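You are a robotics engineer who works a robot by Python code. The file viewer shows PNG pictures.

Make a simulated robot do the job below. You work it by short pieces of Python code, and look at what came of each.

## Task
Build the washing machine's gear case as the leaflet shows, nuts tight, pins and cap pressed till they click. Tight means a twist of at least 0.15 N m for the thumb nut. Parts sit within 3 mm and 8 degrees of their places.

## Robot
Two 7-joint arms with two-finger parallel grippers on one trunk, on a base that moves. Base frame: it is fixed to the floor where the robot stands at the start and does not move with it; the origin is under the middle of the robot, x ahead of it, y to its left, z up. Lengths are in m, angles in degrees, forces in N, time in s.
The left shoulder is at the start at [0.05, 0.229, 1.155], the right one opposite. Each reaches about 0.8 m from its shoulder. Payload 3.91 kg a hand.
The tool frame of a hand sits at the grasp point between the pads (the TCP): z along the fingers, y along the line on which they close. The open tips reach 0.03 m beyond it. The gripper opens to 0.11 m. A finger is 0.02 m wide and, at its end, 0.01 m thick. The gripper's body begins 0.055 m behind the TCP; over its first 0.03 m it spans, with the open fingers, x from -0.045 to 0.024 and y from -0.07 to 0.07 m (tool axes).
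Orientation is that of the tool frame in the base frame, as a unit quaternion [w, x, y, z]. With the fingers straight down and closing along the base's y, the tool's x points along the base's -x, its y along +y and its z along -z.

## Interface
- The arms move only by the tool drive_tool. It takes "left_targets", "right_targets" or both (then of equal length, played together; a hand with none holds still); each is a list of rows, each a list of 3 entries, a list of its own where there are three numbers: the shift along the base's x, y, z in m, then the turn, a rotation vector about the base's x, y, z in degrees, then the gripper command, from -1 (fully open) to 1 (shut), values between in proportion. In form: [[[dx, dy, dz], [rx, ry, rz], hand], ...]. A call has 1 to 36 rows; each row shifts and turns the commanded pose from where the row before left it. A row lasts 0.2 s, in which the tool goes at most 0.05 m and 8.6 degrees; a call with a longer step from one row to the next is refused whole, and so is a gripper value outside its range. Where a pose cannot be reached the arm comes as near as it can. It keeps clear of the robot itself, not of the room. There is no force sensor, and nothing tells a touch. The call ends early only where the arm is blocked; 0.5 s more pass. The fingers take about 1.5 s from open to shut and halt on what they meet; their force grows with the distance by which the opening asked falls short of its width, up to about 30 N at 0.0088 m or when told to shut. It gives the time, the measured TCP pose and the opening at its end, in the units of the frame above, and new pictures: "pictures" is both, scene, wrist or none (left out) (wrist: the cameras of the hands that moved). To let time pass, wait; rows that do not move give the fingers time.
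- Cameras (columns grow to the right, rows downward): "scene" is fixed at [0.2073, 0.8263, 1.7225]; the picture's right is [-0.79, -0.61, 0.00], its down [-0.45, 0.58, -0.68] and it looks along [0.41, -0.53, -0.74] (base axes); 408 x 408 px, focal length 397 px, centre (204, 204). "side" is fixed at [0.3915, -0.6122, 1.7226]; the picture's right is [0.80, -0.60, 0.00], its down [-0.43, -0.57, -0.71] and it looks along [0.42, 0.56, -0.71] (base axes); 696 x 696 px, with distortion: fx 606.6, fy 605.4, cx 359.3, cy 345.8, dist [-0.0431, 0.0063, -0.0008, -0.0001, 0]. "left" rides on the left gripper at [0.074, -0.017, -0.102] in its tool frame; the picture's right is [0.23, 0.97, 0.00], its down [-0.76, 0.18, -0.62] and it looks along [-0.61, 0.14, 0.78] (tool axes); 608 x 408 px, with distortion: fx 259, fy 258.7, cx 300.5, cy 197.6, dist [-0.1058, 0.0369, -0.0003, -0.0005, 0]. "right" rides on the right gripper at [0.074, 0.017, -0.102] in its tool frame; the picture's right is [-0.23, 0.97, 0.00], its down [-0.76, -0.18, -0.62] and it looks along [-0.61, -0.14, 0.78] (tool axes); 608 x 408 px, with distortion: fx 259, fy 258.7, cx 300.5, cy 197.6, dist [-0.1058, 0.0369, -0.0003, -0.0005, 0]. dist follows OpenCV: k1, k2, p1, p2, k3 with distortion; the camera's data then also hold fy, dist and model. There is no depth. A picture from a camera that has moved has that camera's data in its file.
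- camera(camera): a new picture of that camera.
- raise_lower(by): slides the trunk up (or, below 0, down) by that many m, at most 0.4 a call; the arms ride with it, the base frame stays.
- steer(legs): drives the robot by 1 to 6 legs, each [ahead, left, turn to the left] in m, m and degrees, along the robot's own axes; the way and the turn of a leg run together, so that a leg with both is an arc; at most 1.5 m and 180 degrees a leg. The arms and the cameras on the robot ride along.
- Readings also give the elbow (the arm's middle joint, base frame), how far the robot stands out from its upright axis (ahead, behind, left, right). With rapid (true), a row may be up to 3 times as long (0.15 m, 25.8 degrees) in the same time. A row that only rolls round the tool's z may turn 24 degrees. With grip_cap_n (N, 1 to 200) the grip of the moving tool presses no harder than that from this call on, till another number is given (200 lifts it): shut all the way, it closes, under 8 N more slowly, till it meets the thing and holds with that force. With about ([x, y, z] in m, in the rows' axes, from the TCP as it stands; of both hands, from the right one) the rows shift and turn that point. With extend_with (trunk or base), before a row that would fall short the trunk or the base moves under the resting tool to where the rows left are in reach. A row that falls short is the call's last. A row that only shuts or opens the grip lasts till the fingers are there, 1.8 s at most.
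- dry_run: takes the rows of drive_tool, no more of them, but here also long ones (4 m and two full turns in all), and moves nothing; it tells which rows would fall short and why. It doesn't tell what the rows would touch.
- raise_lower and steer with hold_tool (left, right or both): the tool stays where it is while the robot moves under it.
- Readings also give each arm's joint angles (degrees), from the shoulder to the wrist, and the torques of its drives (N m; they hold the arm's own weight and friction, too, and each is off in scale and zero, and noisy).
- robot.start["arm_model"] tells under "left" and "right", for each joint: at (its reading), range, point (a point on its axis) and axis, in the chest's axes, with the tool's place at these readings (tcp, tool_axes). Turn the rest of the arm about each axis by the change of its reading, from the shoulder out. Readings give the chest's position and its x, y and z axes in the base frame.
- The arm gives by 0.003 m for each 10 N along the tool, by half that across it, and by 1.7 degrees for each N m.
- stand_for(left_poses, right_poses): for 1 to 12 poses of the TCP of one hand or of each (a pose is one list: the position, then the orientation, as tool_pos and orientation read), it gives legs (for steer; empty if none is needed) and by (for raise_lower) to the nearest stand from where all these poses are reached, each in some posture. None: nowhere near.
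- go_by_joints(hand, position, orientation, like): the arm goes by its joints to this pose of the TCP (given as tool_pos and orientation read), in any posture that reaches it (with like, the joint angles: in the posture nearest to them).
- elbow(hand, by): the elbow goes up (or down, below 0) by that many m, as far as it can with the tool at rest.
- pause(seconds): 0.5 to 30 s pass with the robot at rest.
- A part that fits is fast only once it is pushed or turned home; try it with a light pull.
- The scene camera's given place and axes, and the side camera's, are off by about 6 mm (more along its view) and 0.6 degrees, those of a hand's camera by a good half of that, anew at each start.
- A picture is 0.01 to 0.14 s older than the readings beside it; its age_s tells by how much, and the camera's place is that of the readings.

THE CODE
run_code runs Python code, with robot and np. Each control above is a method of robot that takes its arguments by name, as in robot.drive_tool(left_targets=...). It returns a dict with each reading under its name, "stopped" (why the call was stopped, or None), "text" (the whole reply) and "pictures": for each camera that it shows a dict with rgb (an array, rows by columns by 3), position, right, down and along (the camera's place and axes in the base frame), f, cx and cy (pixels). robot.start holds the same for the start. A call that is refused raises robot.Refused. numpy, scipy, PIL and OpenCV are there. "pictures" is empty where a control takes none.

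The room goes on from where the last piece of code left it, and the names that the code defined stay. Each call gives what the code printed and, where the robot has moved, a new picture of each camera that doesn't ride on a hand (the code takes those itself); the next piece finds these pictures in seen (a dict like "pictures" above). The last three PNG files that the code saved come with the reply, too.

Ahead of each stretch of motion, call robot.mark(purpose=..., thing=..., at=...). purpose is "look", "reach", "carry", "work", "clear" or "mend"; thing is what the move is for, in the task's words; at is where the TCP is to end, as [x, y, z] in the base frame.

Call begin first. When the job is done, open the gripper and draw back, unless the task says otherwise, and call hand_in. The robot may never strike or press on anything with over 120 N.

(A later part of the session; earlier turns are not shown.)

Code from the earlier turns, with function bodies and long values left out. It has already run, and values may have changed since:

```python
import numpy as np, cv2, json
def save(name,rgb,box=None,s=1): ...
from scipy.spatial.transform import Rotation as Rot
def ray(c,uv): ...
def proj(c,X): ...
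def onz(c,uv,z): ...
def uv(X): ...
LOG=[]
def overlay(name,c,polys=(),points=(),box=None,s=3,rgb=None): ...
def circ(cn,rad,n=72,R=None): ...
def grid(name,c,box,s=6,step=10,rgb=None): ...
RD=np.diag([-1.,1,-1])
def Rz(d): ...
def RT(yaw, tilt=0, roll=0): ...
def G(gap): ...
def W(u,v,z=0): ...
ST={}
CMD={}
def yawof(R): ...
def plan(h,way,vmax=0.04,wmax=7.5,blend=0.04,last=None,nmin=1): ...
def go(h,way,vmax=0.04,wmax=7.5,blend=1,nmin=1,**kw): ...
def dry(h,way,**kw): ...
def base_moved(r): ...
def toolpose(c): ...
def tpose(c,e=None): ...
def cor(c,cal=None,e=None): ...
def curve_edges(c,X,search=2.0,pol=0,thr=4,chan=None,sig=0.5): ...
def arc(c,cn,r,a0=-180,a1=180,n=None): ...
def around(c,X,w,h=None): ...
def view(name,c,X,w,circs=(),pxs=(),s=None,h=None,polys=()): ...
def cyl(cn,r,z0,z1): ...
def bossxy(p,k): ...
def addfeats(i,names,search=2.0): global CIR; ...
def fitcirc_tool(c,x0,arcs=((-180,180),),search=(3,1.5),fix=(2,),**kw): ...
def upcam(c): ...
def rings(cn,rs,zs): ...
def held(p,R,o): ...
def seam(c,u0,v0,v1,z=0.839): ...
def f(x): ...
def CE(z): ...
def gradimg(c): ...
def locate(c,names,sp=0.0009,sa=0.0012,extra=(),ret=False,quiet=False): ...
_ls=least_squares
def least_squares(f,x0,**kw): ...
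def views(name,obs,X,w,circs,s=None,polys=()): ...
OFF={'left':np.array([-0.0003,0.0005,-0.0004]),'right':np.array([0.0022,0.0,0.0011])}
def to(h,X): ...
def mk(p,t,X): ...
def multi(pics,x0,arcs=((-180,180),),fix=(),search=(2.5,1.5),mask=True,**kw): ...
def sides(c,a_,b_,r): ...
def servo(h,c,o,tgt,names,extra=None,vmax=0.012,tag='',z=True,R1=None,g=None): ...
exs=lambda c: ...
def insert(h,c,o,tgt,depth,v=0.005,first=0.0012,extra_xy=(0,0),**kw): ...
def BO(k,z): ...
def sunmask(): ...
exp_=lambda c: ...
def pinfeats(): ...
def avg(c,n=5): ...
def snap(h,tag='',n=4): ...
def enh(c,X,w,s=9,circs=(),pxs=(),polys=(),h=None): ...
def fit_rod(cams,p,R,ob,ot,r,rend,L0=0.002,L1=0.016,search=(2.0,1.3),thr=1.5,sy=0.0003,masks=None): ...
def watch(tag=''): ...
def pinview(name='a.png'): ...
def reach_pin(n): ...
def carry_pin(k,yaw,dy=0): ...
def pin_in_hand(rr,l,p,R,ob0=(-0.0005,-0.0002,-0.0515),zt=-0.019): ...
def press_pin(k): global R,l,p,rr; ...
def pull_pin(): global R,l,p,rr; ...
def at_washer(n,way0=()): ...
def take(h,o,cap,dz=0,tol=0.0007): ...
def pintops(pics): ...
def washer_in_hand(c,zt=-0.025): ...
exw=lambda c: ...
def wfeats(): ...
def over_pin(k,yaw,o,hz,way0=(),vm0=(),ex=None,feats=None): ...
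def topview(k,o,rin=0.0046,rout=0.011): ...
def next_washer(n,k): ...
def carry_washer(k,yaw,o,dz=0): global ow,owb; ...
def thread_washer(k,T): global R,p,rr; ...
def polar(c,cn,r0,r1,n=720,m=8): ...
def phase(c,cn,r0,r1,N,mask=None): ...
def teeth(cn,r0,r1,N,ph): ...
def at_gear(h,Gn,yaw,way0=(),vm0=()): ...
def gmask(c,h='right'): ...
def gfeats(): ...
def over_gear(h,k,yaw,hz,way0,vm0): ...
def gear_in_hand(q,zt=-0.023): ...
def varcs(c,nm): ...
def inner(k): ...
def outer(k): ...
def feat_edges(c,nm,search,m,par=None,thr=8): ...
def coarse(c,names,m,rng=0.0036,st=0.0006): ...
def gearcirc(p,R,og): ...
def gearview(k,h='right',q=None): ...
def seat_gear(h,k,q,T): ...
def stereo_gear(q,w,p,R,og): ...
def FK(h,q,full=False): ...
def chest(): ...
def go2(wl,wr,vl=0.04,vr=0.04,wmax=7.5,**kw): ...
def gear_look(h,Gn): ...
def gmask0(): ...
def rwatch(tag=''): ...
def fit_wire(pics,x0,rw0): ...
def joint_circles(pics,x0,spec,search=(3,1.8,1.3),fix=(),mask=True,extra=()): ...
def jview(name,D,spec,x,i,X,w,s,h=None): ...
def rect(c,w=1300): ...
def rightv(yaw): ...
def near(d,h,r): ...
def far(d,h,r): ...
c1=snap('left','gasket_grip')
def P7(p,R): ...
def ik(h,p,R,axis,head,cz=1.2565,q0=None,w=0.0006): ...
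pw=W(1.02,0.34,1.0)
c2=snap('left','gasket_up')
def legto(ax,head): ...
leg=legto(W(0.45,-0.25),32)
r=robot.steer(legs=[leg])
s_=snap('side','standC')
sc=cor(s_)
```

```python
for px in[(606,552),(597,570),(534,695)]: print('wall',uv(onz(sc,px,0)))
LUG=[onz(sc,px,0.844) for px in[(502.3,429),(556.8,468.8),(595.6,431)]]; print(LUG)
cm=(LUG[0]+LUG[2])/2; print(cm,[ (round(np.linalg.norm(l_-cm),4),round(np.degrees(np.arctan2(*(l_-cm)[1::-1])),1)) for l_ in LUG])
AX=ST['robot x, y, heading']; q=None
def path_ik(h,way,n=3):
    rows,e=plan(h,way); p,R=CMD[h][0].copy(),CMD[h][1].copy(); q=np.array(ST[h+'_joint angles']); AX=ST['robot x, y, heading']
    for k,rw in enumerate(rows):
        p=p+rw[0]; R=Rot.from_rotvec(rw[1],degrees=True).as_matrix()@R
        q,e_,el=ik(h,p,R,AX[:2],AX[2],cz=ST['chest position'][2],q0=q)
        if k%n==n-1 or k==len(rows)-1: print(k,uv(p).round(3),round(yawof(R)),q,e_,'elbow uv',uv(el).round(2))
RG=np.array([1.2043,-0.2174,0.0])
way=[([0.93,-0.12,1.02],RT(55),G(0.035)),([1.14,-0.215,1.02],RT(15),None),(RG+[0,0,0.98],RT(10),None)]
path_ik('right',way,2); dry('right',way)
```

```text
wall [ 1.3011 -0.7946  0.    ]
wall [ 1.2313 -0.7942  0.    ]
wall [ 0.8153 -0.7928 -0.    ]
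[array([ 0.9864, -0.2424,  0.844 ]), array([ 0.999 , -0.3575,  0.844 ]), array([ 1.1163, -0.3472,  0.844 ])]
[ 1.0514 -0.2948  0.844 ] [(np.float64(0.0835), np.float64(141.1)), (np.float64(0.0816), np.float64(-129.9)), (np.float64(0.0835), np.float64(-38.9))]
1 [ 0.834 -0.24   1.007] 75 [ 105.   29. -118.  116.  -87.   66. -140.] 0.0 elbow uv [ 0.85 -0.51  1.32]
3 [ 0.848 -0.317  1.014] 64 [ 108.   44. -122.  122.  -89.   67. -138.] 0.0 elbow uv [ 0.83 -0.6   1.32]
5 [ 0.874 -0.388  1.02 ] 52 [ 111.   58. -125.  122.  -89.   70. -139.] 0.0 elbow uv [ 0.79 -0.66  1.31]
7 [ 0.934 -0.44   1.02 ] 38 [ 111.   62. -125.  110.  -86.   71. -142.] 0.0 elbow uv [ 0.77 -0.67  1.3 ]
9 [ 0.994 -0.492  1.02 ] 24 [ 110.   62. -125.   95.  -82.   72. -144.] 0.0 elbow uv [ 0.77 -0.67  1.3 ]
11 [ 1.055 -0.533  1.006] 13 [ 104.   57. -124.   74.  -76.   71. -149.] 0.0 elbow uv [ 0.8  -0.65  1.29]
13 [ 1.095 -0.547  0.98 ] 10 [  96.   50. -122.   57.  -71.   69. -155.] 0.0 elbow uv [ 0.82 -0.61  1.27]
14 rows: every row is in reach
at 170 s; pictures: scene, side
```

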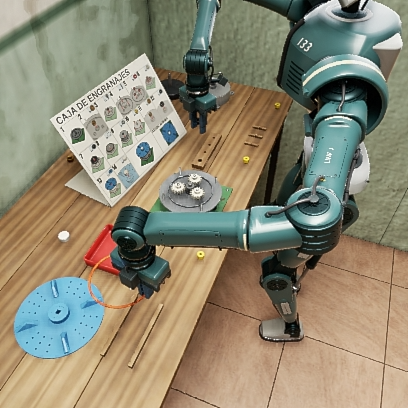

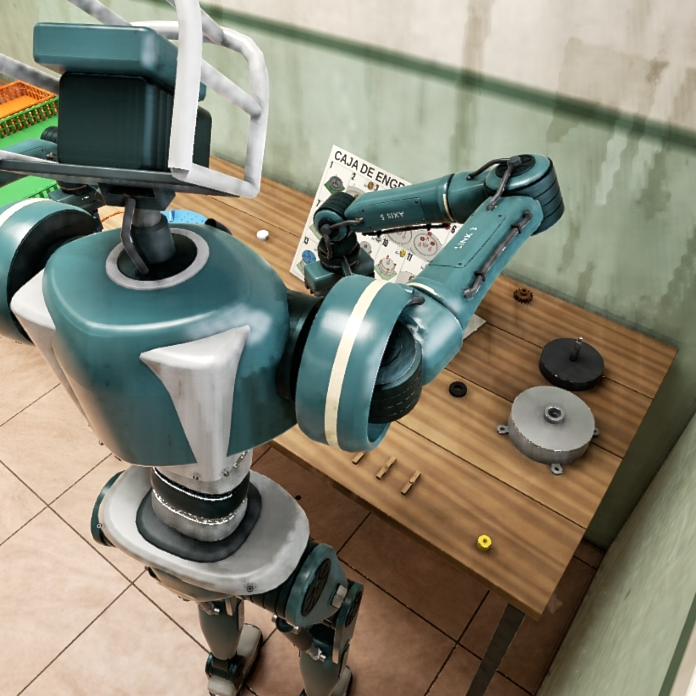

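```python
mk('reach','ring gear',[1.2043,-0.2174,0.915])
way=[([0.95,-0.11,1.02],RT(55),G(0.035)),([1.15,-0.2,1.01],RT(15),None),(RG+[-0.003,0,0.972],RT(8),None)]
go('right',way,vmax=[0.04,0.04,0.02])
print(uv(np.array(ST['right_elbow'])))
c=snap('right','ring_pre'); cc=cor(c)
overlay('a.png',cc,[circ(RG+[0,0,0.865],0.0595),circ(RG+[0,0,0.865],0.007)],s=2)
save('b.png',enh(cc,RG+[0,0,0.9],50,s=9))
```

```text
right t=173.8 pos [ 1.2016 -0.2183  0.9729] uv [ 1.092  -0.5468] err_mm [ 0.3 -0.9  0.9] rot_err [-0.02  0.23  0.02] yaw 8.0 gap 0.0348 q [95.2, 49.9, -121.7, 57.8, -71.1, 69.0, -153.0] stop None
[ 0.8168 -0.6204  1.2651]
at 174 s; pictures: scene, side, a.png, b.png
```

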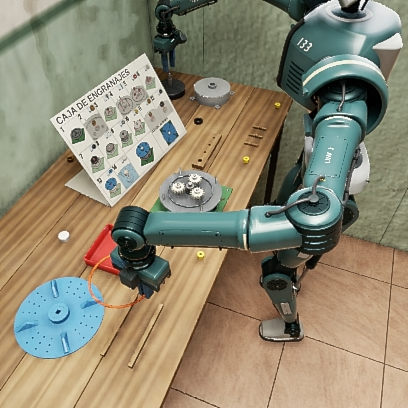

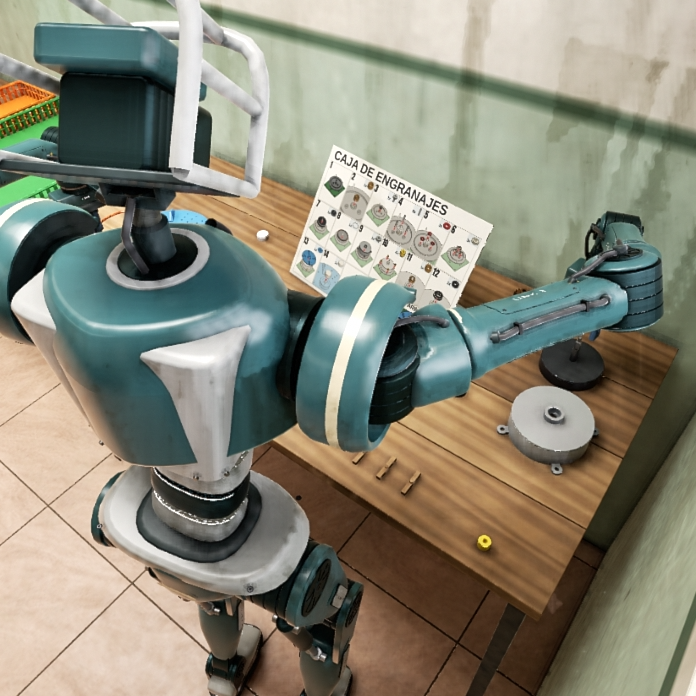

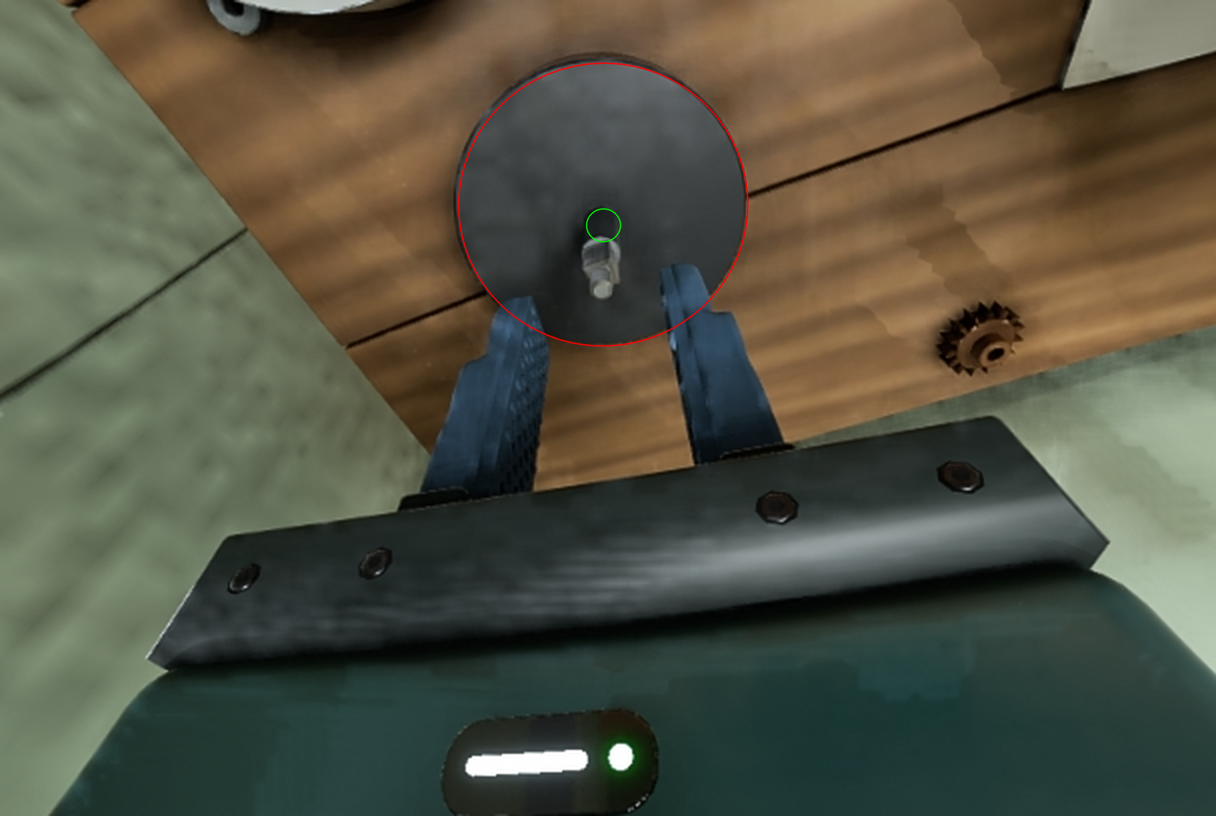

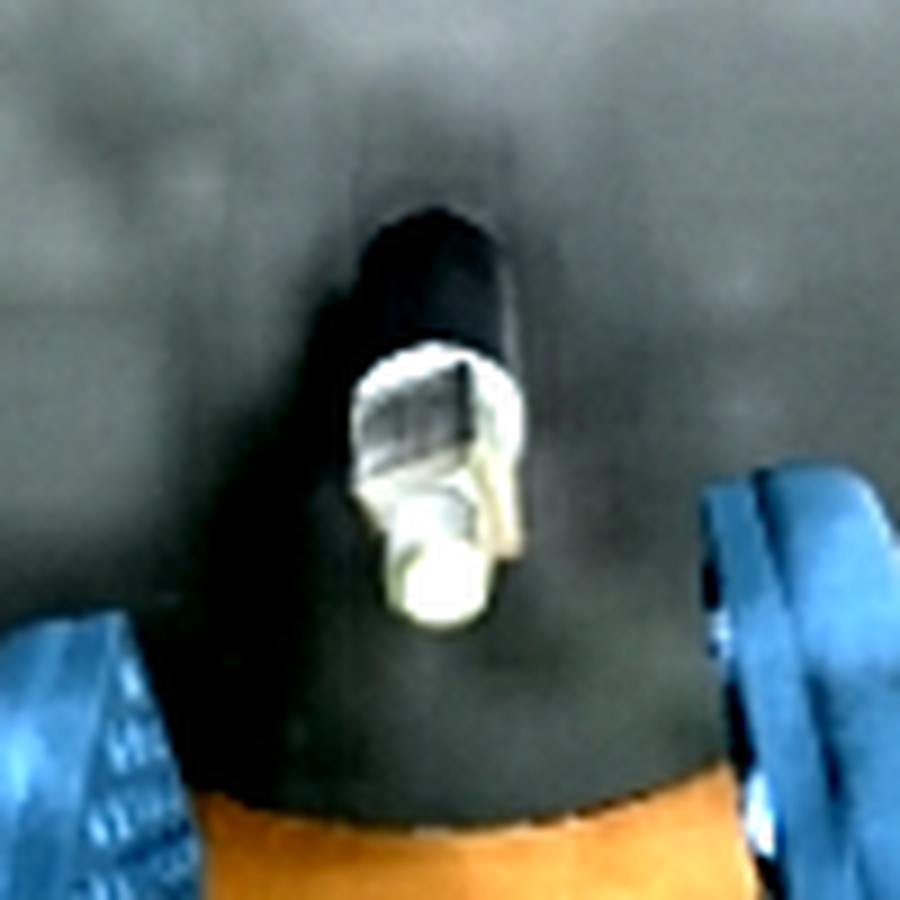

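```python
TZ=0.8395
ch=dict(chan=[1,0,-1],thr=4,pol=1)
RS=[(lambda x:([x[0],x[1],x[3]],x[4]),far,ch),(lambda x:([x[0],x[1],x[2]],x[4]),near,ch)]
x,e,D=joint_circles([c['i']],[RG[0],RG[1],TZ,0.865,0.0595],RS,fix=(2,3)); print(x.round(5),e,[len(d[2]) for d in D])
x,e,D=joint_circles([c['i'],s_['i']],x,RS,fix=(2,)); print(x.round(5),e,[len(d[2]) for d in D]); rx=x.copy()
box=around(cc,RG+[0,0,0.9],50); print(box)
def px9(a,b): return (box[0]+a/9,box[1]+b/9)
def onaxis(c,px,cn):
    o,v=ray(c,px); t=((np.array(cn[:2])-o[:2])@v[:2])/(v[:2]@v[:2]); X=o+v*t; return X[2],np.linalg.norm(X[:2]-cn[:2])
x1,e,D=joint_circles([c['i']],x,RS,fix=(2,3)); print(x1)
for n,a_ in dict(pin_top=(440,585),sq_top=(440,522),shoulder=(438,425),foot=(433,285)).items(): print(n,onaxis(cc,px9(*a_),x1[:2]))
for z,pts_ in((0.915,[(355,487),(472,445),(520,552)]),(0.9,[(358,410),(467,362)])):
    Xs=np.array([onz(cc,px9(*a_),z) for a_ in pts_]); print((Xs[:,:2]-x1[:2]).round(4),[round(np.degrees(np.arctan2(*(Xs[i+1]-Xs[i])[1::-1])),1) for i in range(len(Xs)-1)])
```

```text
Traceback (most recent call last):
  File "code96", line 17, in joint_circles
    s=least_squares(f,x[fr],loss='soft_l1',f_scale=0.3,x_scale=0.001); x[fr]=s.x
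  File "code35", line 5, in least_squares
    s=_ls(lambda y:f(y-off),x0+off,**kw); s.x=s.x-off; return s
  File "code35", line 5, in <lambda>
    s=_ls(lambda y:f(y-off),x0+off,**kw); s.x=s.x-off; return s
                   ~^^^^^^^
  File "code96", line 16, in f
    return np.concatenate([circ_res(c,n,np.array(spec[j][0](z)[0]),spec[j][0](z)[1])*min(1,np.sqrt(25/len(n))) for c,j,px,n in D])
           ~~~~~~~~~~~~~~^^^^^^^^^^^^^^^^^^^^^^^^^^^^^^^^^^^^^^^^^^^^^^^^^^^^^^^^^^^^^^^^^^^^^^^^^^^^^^^^^^^^^^^^^^^^^^^^^^^^^^^^^
ValueError: need at least one array to concatenate
at 174 s; pictures: none, as the robot has not moved
```

```python
ch=dict(chan=[1,0,-1],thr=4,pol=-1)
RS=[(lambda x:([x[0],x[1],x[3]],x[4]),far,ch),(lambda x:([x[0],x[1],x[2]],x[4]),near,ch)]
x,e,D=joint_circles([c['i']],[RG[0],RG[1],TZ,0.865,0.0595],RS,fix=(2,3)); print(x.round(5),e,[len(d[2]) for d in D])
x,e,D=joint_circles([c['i'],s_['i']],x,RS,fix=(2,)); print(x.round(5),e,[len(d[2]) for d in D]); rx=x.copy()
box=around(cc,RG+[0,0,0.9],50); print(box)
def px9(a,b): return (box[0]+a/9,box[1]+b/9)
def onaxis(c,px,cn):
    o,v=ray(c,px); t=((np.array(cn[:2])-o[:2])@v[:2])/(v[:2]@v[:2]); X=o+v*t; return X[2],np.linalg.norm(X[:2]-cn[:2])
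x1,e,D=joint_circles([c['i']],x,RS,fix=(2,3)); print(x1)
for n,a_ in dict(pin_top=(440,585),sq_top=(440,522),shoulder=(438,425),foot=(433,285)).items(): print(n,onaxis(cc,px9(*a_),x1[:2]))
for z,pts_ in((0.915,[(355,487),(472,445),(520,552)]),(0.9,[(358,410),(467,362)])):
    Xs=np.array([onz(cc,px9(*a_),z) for a_ in pts_]); print((Xs[:,:2]-x1[:2]).round(4),[round(np.degrees(np.arctan2(*(Xs[i+1]-Xs[i])[1::-1])),1) for i in range(len(Xs)-1)])
jview('a.png',D,RS,x1,c['i'],RG+[0,0,0.865],90,5)
```

```text
[ 1.2041 -0.2186  0.8395  0.865   0.0598] 0.23117660588569725 [155, 45]
[ 1.2045 -0.2184  0.8395  0.8636  0.0601] 0.23944265306046225 [149, 45, 57, 40]
(252, 80, 352, 180)
[ 1.2046 -0.2187  0.8395  0.8636  0.0602]
pin_top (np.float64(0.9222127466683858), np.float64(8.476771964634611e-06))
sq_top (np.float64(0.9118524439222068), np.float64(9.963087287523538e-05))
shoulder (np.float64(0.8936785179112836), np.float64(9.594433559159998e-05))
foot (np.float64(0.8612513905592686), np.float64(0.00010617132571843707))
[[-0.0048 -0.0058]
 [-0.0074  0.003 ]
 [ 0.0015  0.006 ]] [np.float64(106.2), np.float64(18.4)]
[[-0.0045 -0.0059]
 [-0.0077  0.0029]] [np.float64(110.0)]
at 174 s; pictures: a.png
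```

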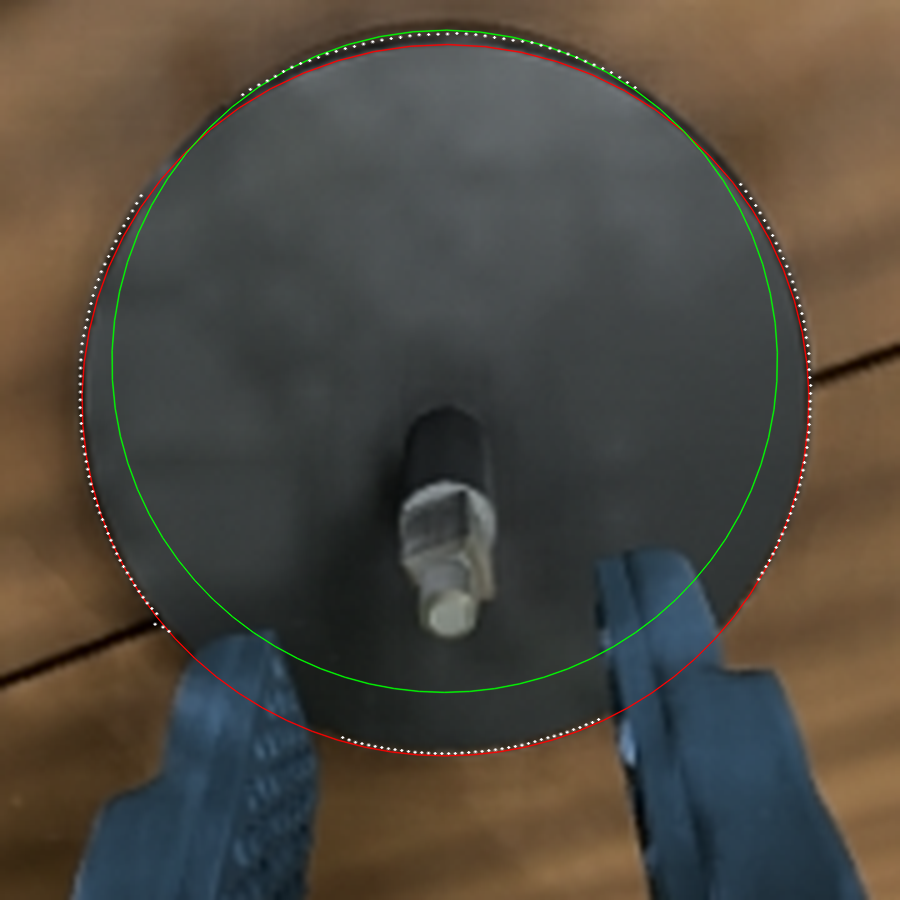

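```python
p,R=tpose(c); d=np.array([x1[0],x1[1],0.8985])-p; print(d)
go('right',[(CMD['right'][0]+[d[0],d[1],-0.02],None,G(0.03)),(CMD['right'][0]+d,None,G(0.026))],vmax=0.02)
c=snap('right','ring_at'); cc=cor(c)
x,e,D=joint_circles([c['i']],x1,RS,fix=(2,3)); print(x.round(5),e,[len(d[2]) for d in D])
p,R=tpose(c); print('offset in tool',(RD@R.T@(np.array([x[0],x[1],x[3]])-p)).round(4))
jview('a.png',D,RS,x,c['i'],RG+[0,0,0.865],140,3.5)
```

```text
[ 0.0033 -0.     -0.0738]
right t=175.3 pos [ 1.2043 -0.2192  0.8978] uv [ 1.0944 -0.5484] err_mm [-0.3 -1.8 -0.4] rot_err [-0.02  0.23 -0.09] yaw 7.9 gap 0.0261 q [83.5, 45.0, -119.3, 47.9, -68.9, 62.4, -157.5] stop None
[ 1.2067 -0.218   0.8395  0.8636  0.0609] 0.3102677970453474 [131, 57]
offset in tool [ 0.0021  0.0006 -0.0337]
at 175 s; pictures: scene, side, a.png
```

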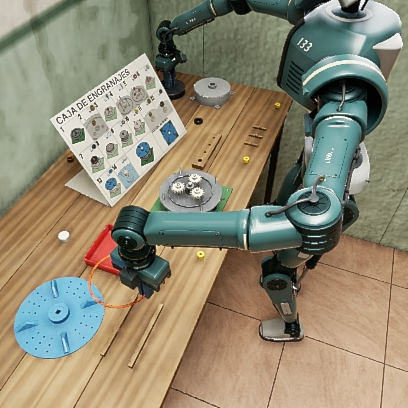

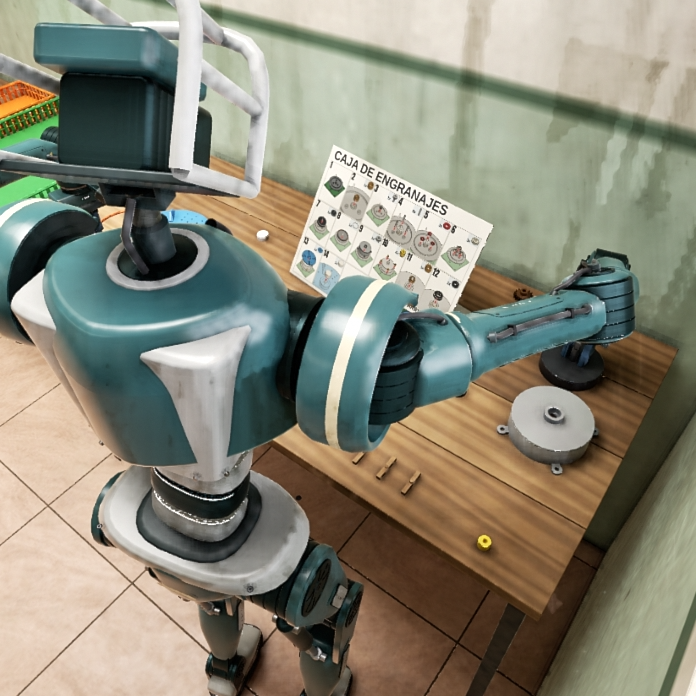

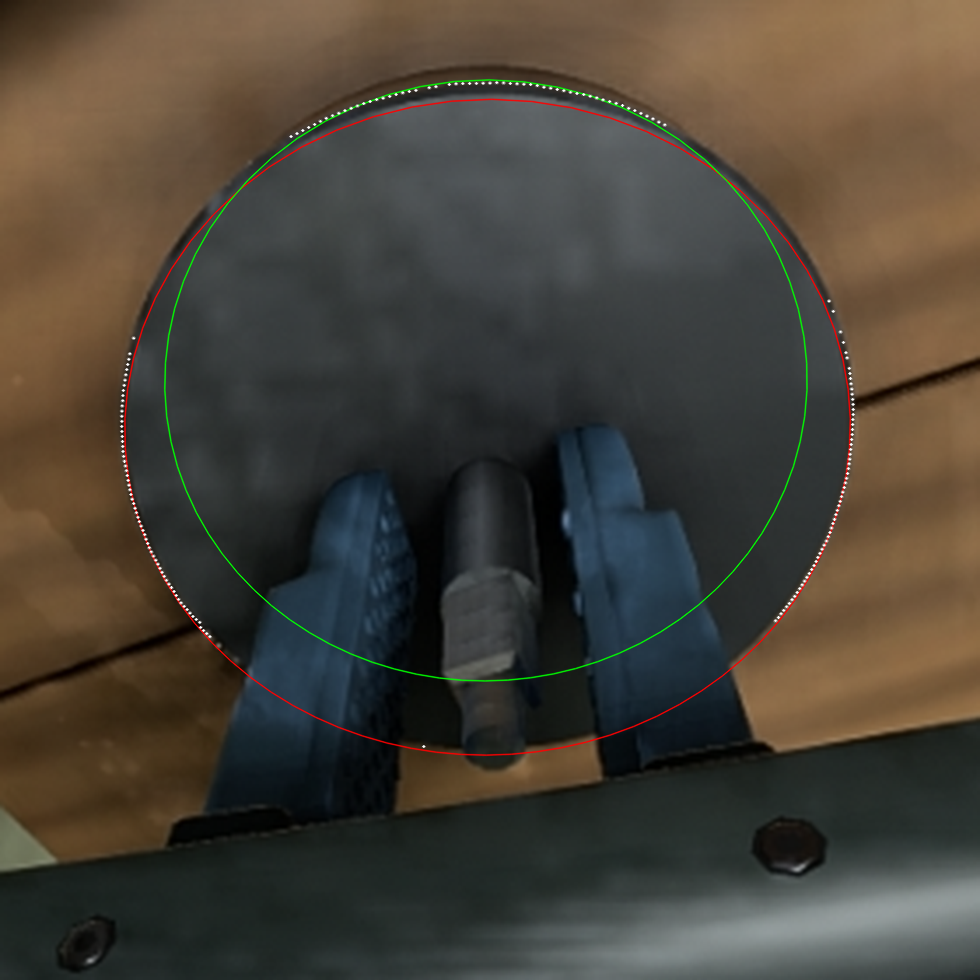

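```python
cpre=LOG[c['i']-1]
RS=[(lambda x:([x[0],x[1],x[3]],x[4]),lambda d,h,r:[(62,298)],dict(thr=4)),(lambda x:([x[0],x[1],x[3]],x[4]-0.0004),lambda d,h,r:[(-25,25)],dict(thr=4,pol=1)),(lambda x:([x[0],x[1],x[2]],x[4]),lambda d,h,r:[(-25,25)],dict(thr=3,pol=-1))]
for cx_ in(cpre,c):
    x,e,D=joint_circles([cx_['i']],[1.2040,-0.2184,TZ,0.8636,0.0605],RS,fix=(2,)); print(x.round(5),e,[len(d[2]) for d in D])
p,R=tpose(c); o=RD@R.T@(np.array([x[0],x[1],x[3]])-p); print('offset in tool',o.round(4))
jview('a.png',D,RS,x,c['i'],RG+[0,0,0.865],140,3.5)
```

```text
[ 1.1997 -0.2181  0.8395  0.8757  0.0567] 0.10287276586633684 [131, 39, 32]
[ 1.2001 -0.2175  0.8395  0.8737  0.0564] 0.1784976248919099 [139, 58, 48]
offset in tool [-0.0045  0.002  -0.0237]
at 175 s; pictures: a.png
```

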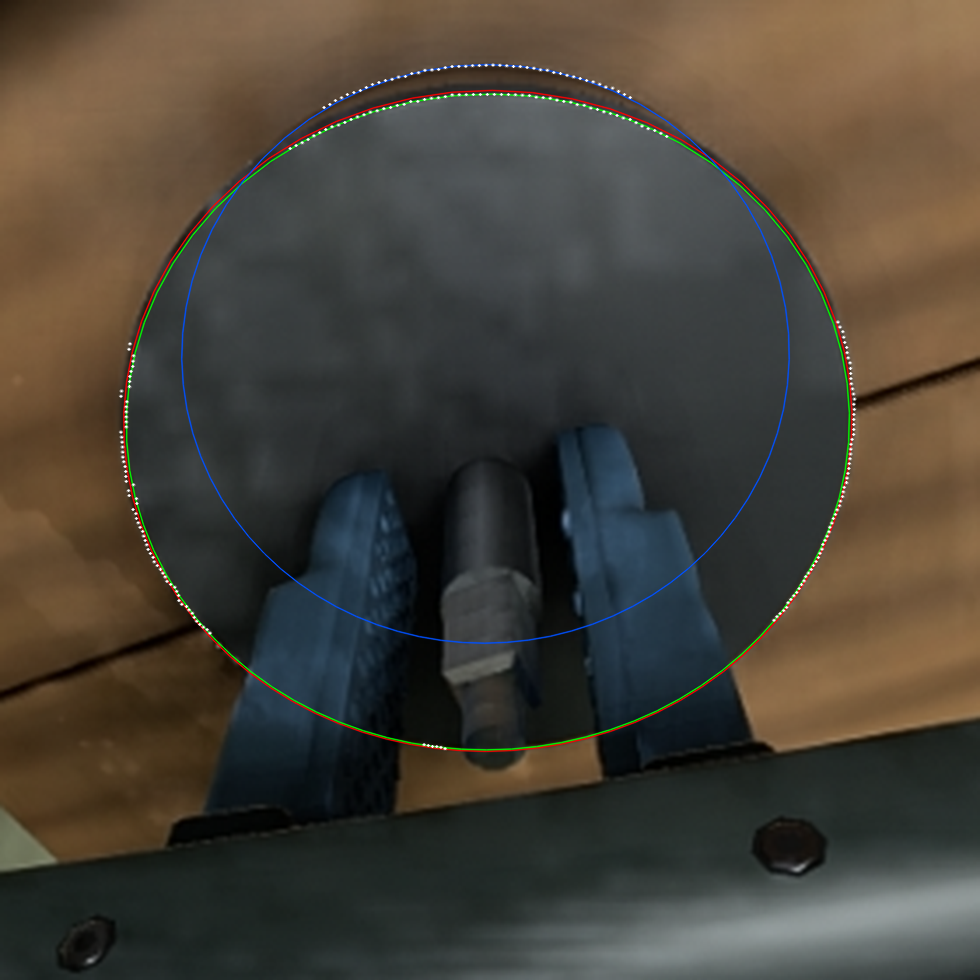

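```python
print(cor(cpre)['position'],cor(c)['position'])
S2=[(lambda x:([x[0],x[1],x[3]],x[4]),lambda d,h,r:[(65,295)] if d<0.2 else [(100,260)],dict(chan=[1,0,-1],thr=4,pol=-1)),(lambda x:([x[0],x[1],x[3]],x[5]),lambda d,h,r:[(-25,25)] if d<0.2 else [(-60,60)],dict(thr=3,pol=1)),(lambda x:([x[0],x[1],x[2]],x[6]),lambda d,h,r:[(-25,25)] if d<0.2 else [(-70,70)],dict(thr=3,pol=-1))]
for pics in([cpre['i'],c['i']],[cpre['i'],c['i'],s_['i']],[cpre['i'],s_['i']]):
    x,e,D=joint_circles(pics,[1.2030,-0.2184,TZ,0.866,0.0595,0.059,0.0595],S2,fix=(2,)); print(x.round(5),e,[len(d[2]) for d in D])
jview('a.png',D,S2,x,s_['i'],RG+[0,0,0.865],40,11)
save('b.png',enh(cc,RG+[0,0,0.88],70,s=7))
```

```text
[ 1.127  -0.2136  1.0743] [ 1.1306 -0.2138  0.9992]
[ 1.2022 -0.2179  0.8395  0.8688  0.0587  0.0576  0.0586] 0.17419548783371397 [123, 38, 35, 135, 58, 50]
[ 1.2035 -0.218   0.8395  0.8647  0.0603  0.0586  0.0598] 0.24211483904053238 [128, 37, 35, 138, 57, 51, 53, 38, 43]
[ 1.2029 -0.2185  0.8395  0.8648  0.0602  0.0587  0.0599] 0.12691881909688818 [129, 38, 34, 53, 40, 43]
at 175 s; pictures: a.png, b.png
```

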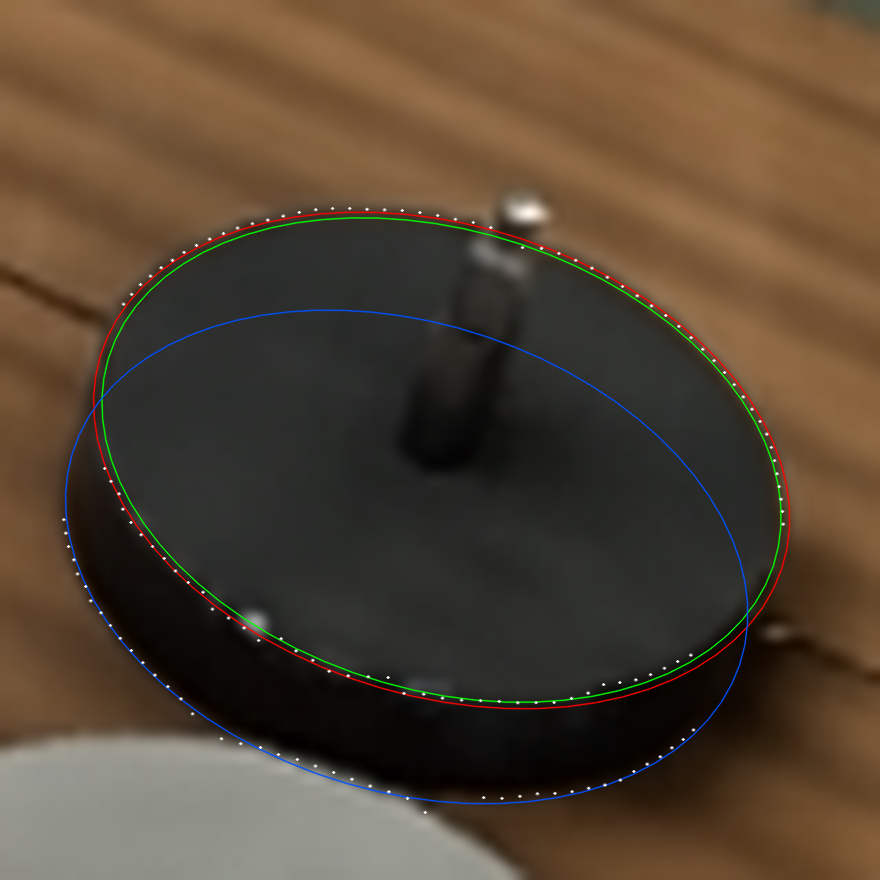

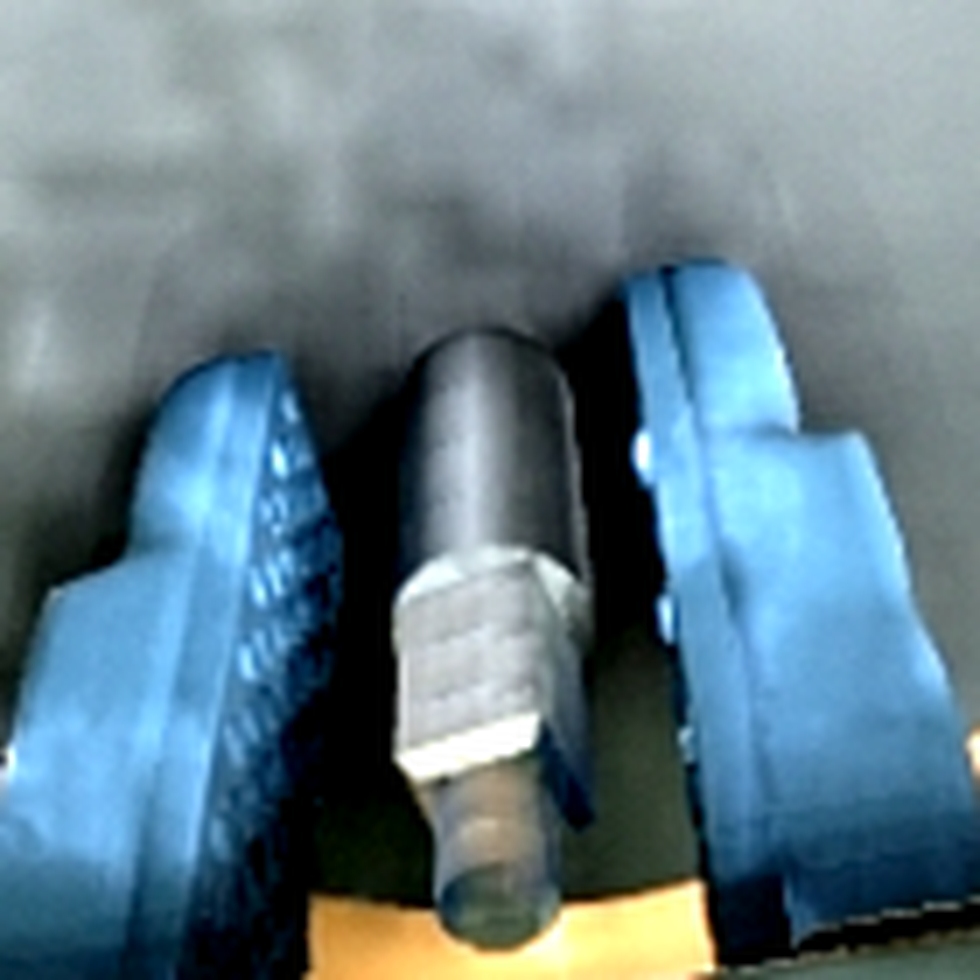

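```python
take('right',[-0.0006,0.001],28)
c=snap('right','ring_grip'); cc=cor(c)
S2n=S2
x,e,D=joint_circles([c['i']],[1.2035,-0.218,TZ,0.8655,0.0598,0.0586,0.0598],S2,fix=(2,3)); print(x.round(5),e,[len(d[2]) for d in D])
p,R=tpose(c); oR=RD@R.T@(np.array([x[0],x[1],x[3]])-p); print('offset in tool',oR.round(4)); rx=x.copy()
save('b.png',enh(cc,RG+[0,0,0.88],70,s=7))
```

```text
right t=176.2 pos [ 1.2038 -0.2175  0.8978] uv [ 1.0944 -0.5466] err_mm [-0.1 -1.  -0.4] rot_err [-0.02  0.23  0.02] yaw 8.0 gap 0.0136 q [83.7, 44.9, -119.4, 48.3, -69.1, 62.5, -157.1] stop None
[ 1.2032 -0.2174  0.8395  0.8655  0.0597  0.0587  0.0598] 0.04081810561017899 [151, 57, 51]
offset in tool [-0.0009  0.     -0.0319]
at 176 s; pictures: scene, side, b.png
```

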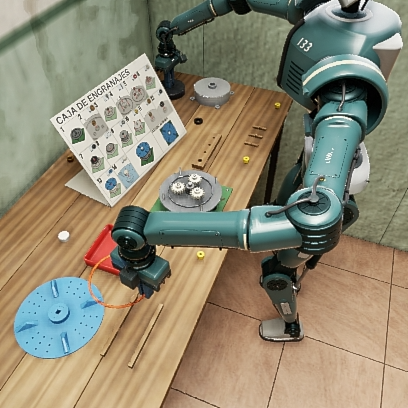

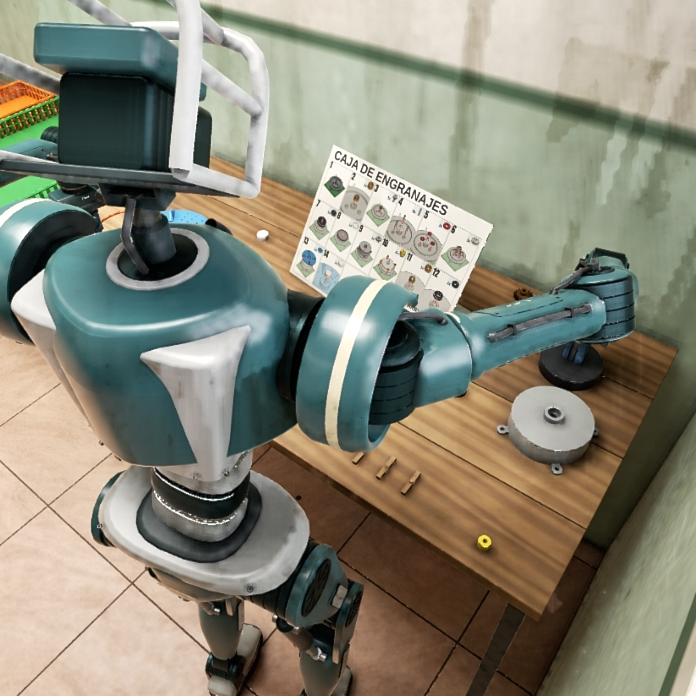

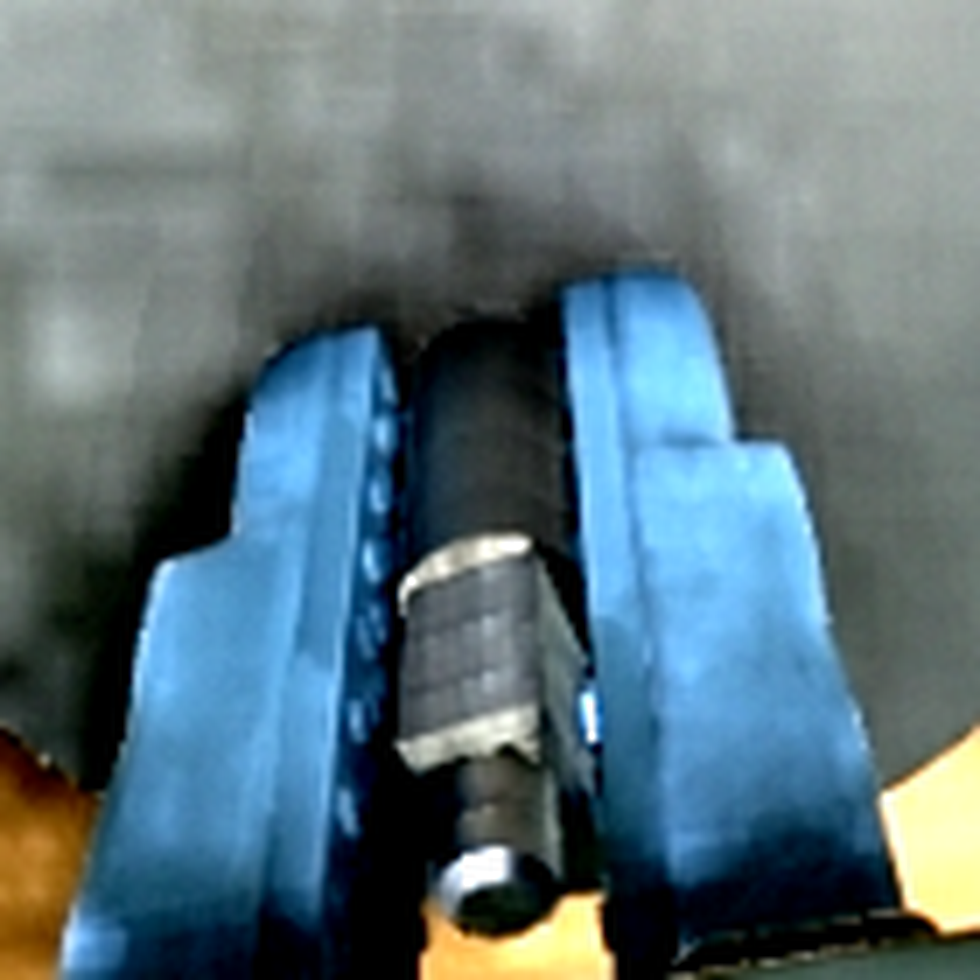

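```python
OFF['right']=np.array([0,0.001,0.0012])
YR=52; pT=CE(0.9925)-RT(YR)@RD@np.array([oR[0],oR[1],0])
way=[(CMD['right'][0]+[-0.003,0,0.06],None,None),([1.13,-0.2,1.005],RT(12),None),([0.93,-0.09,1.01],RT(38),None),(to('right',pT)+[0.012,-0.03,0.016],RT(YR),None),(to('right',pT),None,None)]
path_ik('right',way,4)
mk('carry','ring gear',pT-[0,0,0.032])
go('right',way,vmax=[0.02,0.035,0.04,0.04,0.015])
c=snap('right','ring_over'); sn=snap('scene','ring_over',n=8)
p,R=tpose(c); xm=[cyl(held(p,R,oR),0.061,p[2]-0.059,p[2]-0.031)]
p,R,pxs=locate(c,gfeats(),extra=xm,ret=True); cc=cor(c)
view('a.png',cc,CE(0.91),150,[[*held(p,R,oR),0.0597],[*CE(0.892),0.0912],[*CE(0.897),0.0633]],pxs,s=3.5)
view('b.png',cor(sn),CE(0.93),45,[[*held(p,R,oR),0.0597],[*held(p,R,oR-[0,0,0.026]),0.0597],[*CE(0.892),0.0912]],s=11)
print((held(p,R,oR)-CE(0))*1000)
```

```text
3 [ 1.042 -0.516  0.994] 11 [ 102.   58. -122.   79.  -79.   70. -142.] 0.0 elbow uv [ 0.8  -0.65  1.28]
7 [ 0.93  -0.411  1.008] 28 [ 106.   58. -122.  110.  -88.   71. -127.] 0.0 elbow uv [ 0.79 -0.66  1.3 ]
11 [ 0.849 -0.282  1.009] 41 [ 104.   38. -117.  118.  -89.   69. -112.] 0.0 elbow uv [ 0.85 -0.56  1.31]
15 [ 0.806 -0.13   1.008] 48 [  99.   10. -110.  101.  -85.   71. -107.] 0.0 elbow uv [ 0.86 -0.41  1.3 ]
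19 [ 0.779 -0.009  0.991] 52 [  92.  -12. -106.   76.  -84.   74. -114.] 0.0 elbow uv [ 0.82 -0.29  1.26]
right t=181.4 pos [0.7495 0.2095 0.9923] uv [ 0.7782 -0.0093] err_mm [-0.4 -0.   1. ] rot_err [-0.31  0.11 -0.2 ] yaw 51.8 gap 0.0135 q [93.0, -13.2, -108.1, 75.0, -81.7, 72.9, -113.7] stop None
locate 131 e [ 0.3  0.4 -0.6] [-0.   -0.01  0.  ] pose-cmd [-0.44  0.52  0.56] rim:156/-0.02
[ -0.5032  -0.6565 959.9746]
at 181 s; pictures: scene, side, a.png, b.png
```

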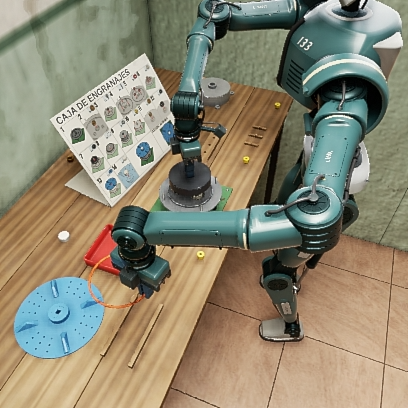

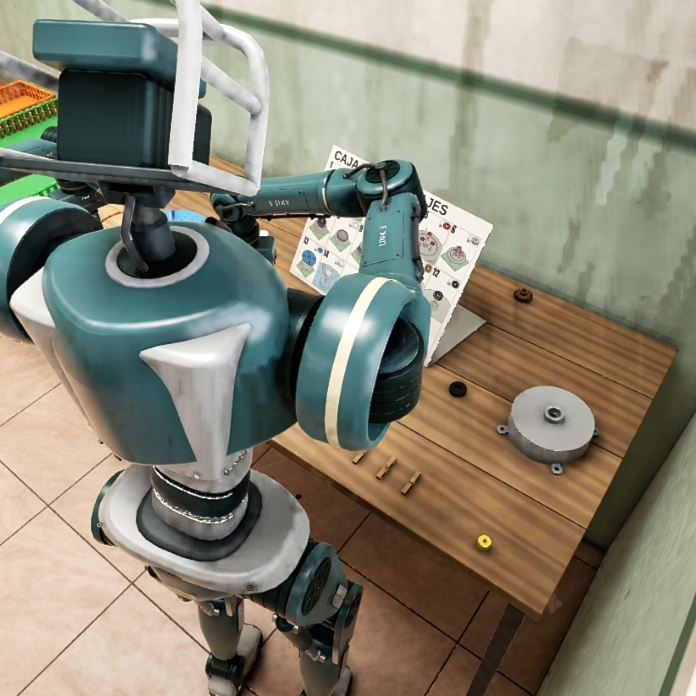

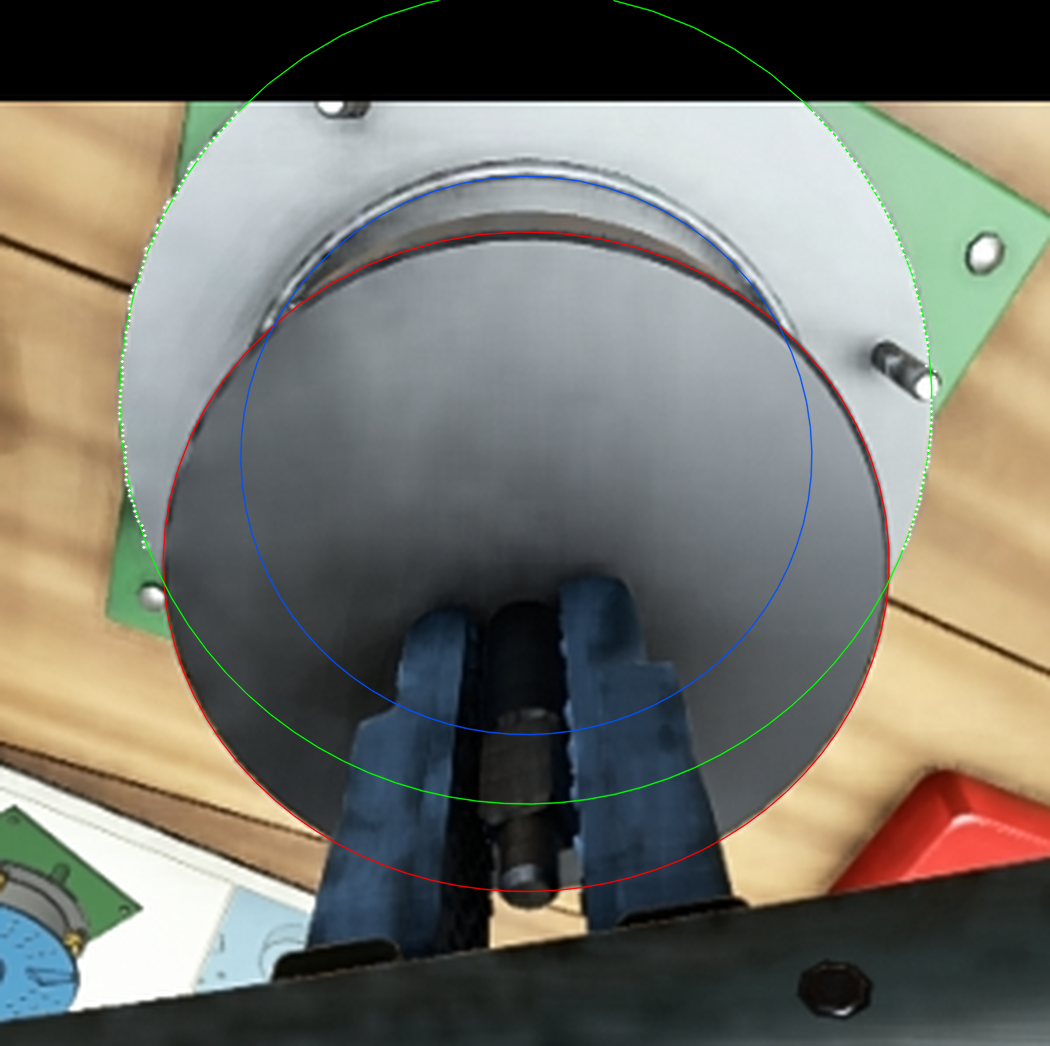

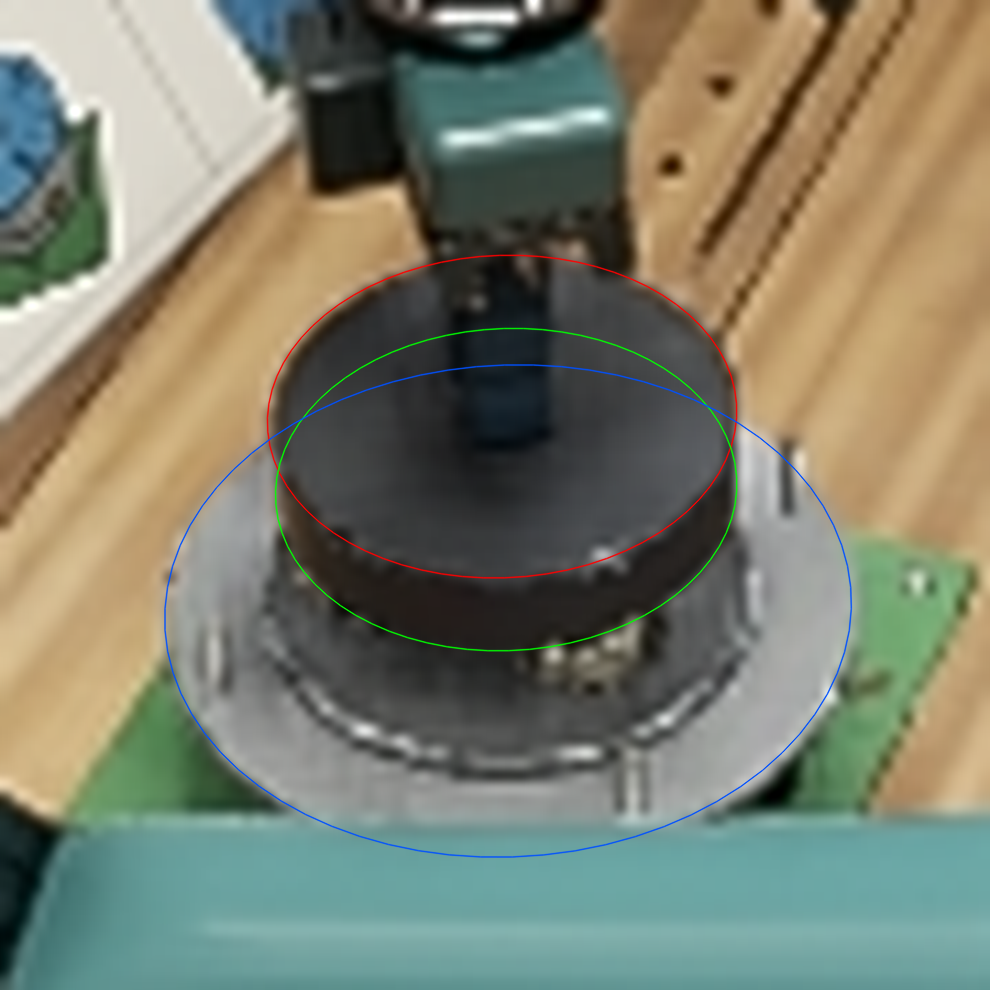

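```python
def shift2d(c,curves,search=1.5,**kw):
    """best pixel shift of the projected curves onto the picture's edges"""
    A=[];b=[]
    for X in curves:
        q=proj(c,X); t=np.gradient(q,axis=0); t/=np.linalg.norm(t,axis=1)[:,None]; n=np.c_[t[:,1],-t[:,0]]
        for px in curve_edges(c,X,search,**kw):
            j=np.argmin(np.linalg.norm(q-px,axis=1)); A.append(np.r_[n[j],1]); b.append(n[j]@(px-q[j]))
    A=np.array(A);b=np.array(b); s=_ls(lambda y:A@y-b,np.zeros(3),loss='soft_l1',f_scale=0.1); return s.x.round(2),len(b)
sc=cor(sn); top=held(p,R,oR); bot=held(p,R,oR-[0,0,0.026])
print('ring',shift2d(sc,[arc(sc,top,0.0595,100,150,14),arc(sc,top,0.0595,210,260,14),arc(sc,bot,0.0595,-85,-15,14),arc(sc,bot,0.0595,40,85,10)],thr=6))
print('plate',shift2d(sc,[arc(sc,CE(0.892),0.0912,55,125,20),arc(sc,CE(0.892),0.0912,-125,-55,20)],thr=6))
# ring in the hand, unchanged?
S3=[(lambda x:([x[0],x[1],x[3]],x[4]),lambda d,h,r:[(65,295)],dict(thr=6)),(lambda x:([x[0],x[1],x[2]],x[4]),lambda d,h,r:[(-25,25)],dict(thr=3,pol=-1))]
x,e,D=joint_circles([c['i']],[top[0],top[1],bot[2],top[2],0.0595],S3,fix=(3,)); print(x-[top[0],top[1],bot[2],top[2],0],e)
```

```text
ring (array([ 0.27,  0.06, -0.02]), 49)
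plate (array([ 0.27,  0.19, -0.24]), 39)
[-0.0002 -0.0002  0.0022  0.      0.0597] 0.041785477710074174
at 181 s; pictures: none, as the robot has not moved
```

```python
oR=oR+RD@R.T@np.array([x[0]-top[0],x[1]-top[1],0]); print(oR)
def rmask(c):
    p_,R_=toolpose(c); return [cyl(held(p_,R_,oR),0.0605,p_[2]-0.057,p_[2]-0.031)]
c=servo('right',c,oR,CE(0.9165+0.026),gfeats(),extra=rmask,vmax=0.008,tag='ring_low')
p,R=tpose(c); tq0=np.array(ST['right_joint torques'])
view('a.png',cor(c),CE(0.91),150,[[*held(p,R,oR),0.0597],[*CE(0.892),0.0912],[*CE(0.897),0.0633]],s=3.5)
```

```text
[-0.0011  0.0001 -0.0319]
locate 133 e [-0.1  0.8  0.2] [-0. -0. -0.] pose-cmd [-0.68  0.8   1.03] 
  off mm [-0.25  0.31  0.47] gap 0.0135 t 182.5
at 183 s; pictures: scene, side, a.png
```

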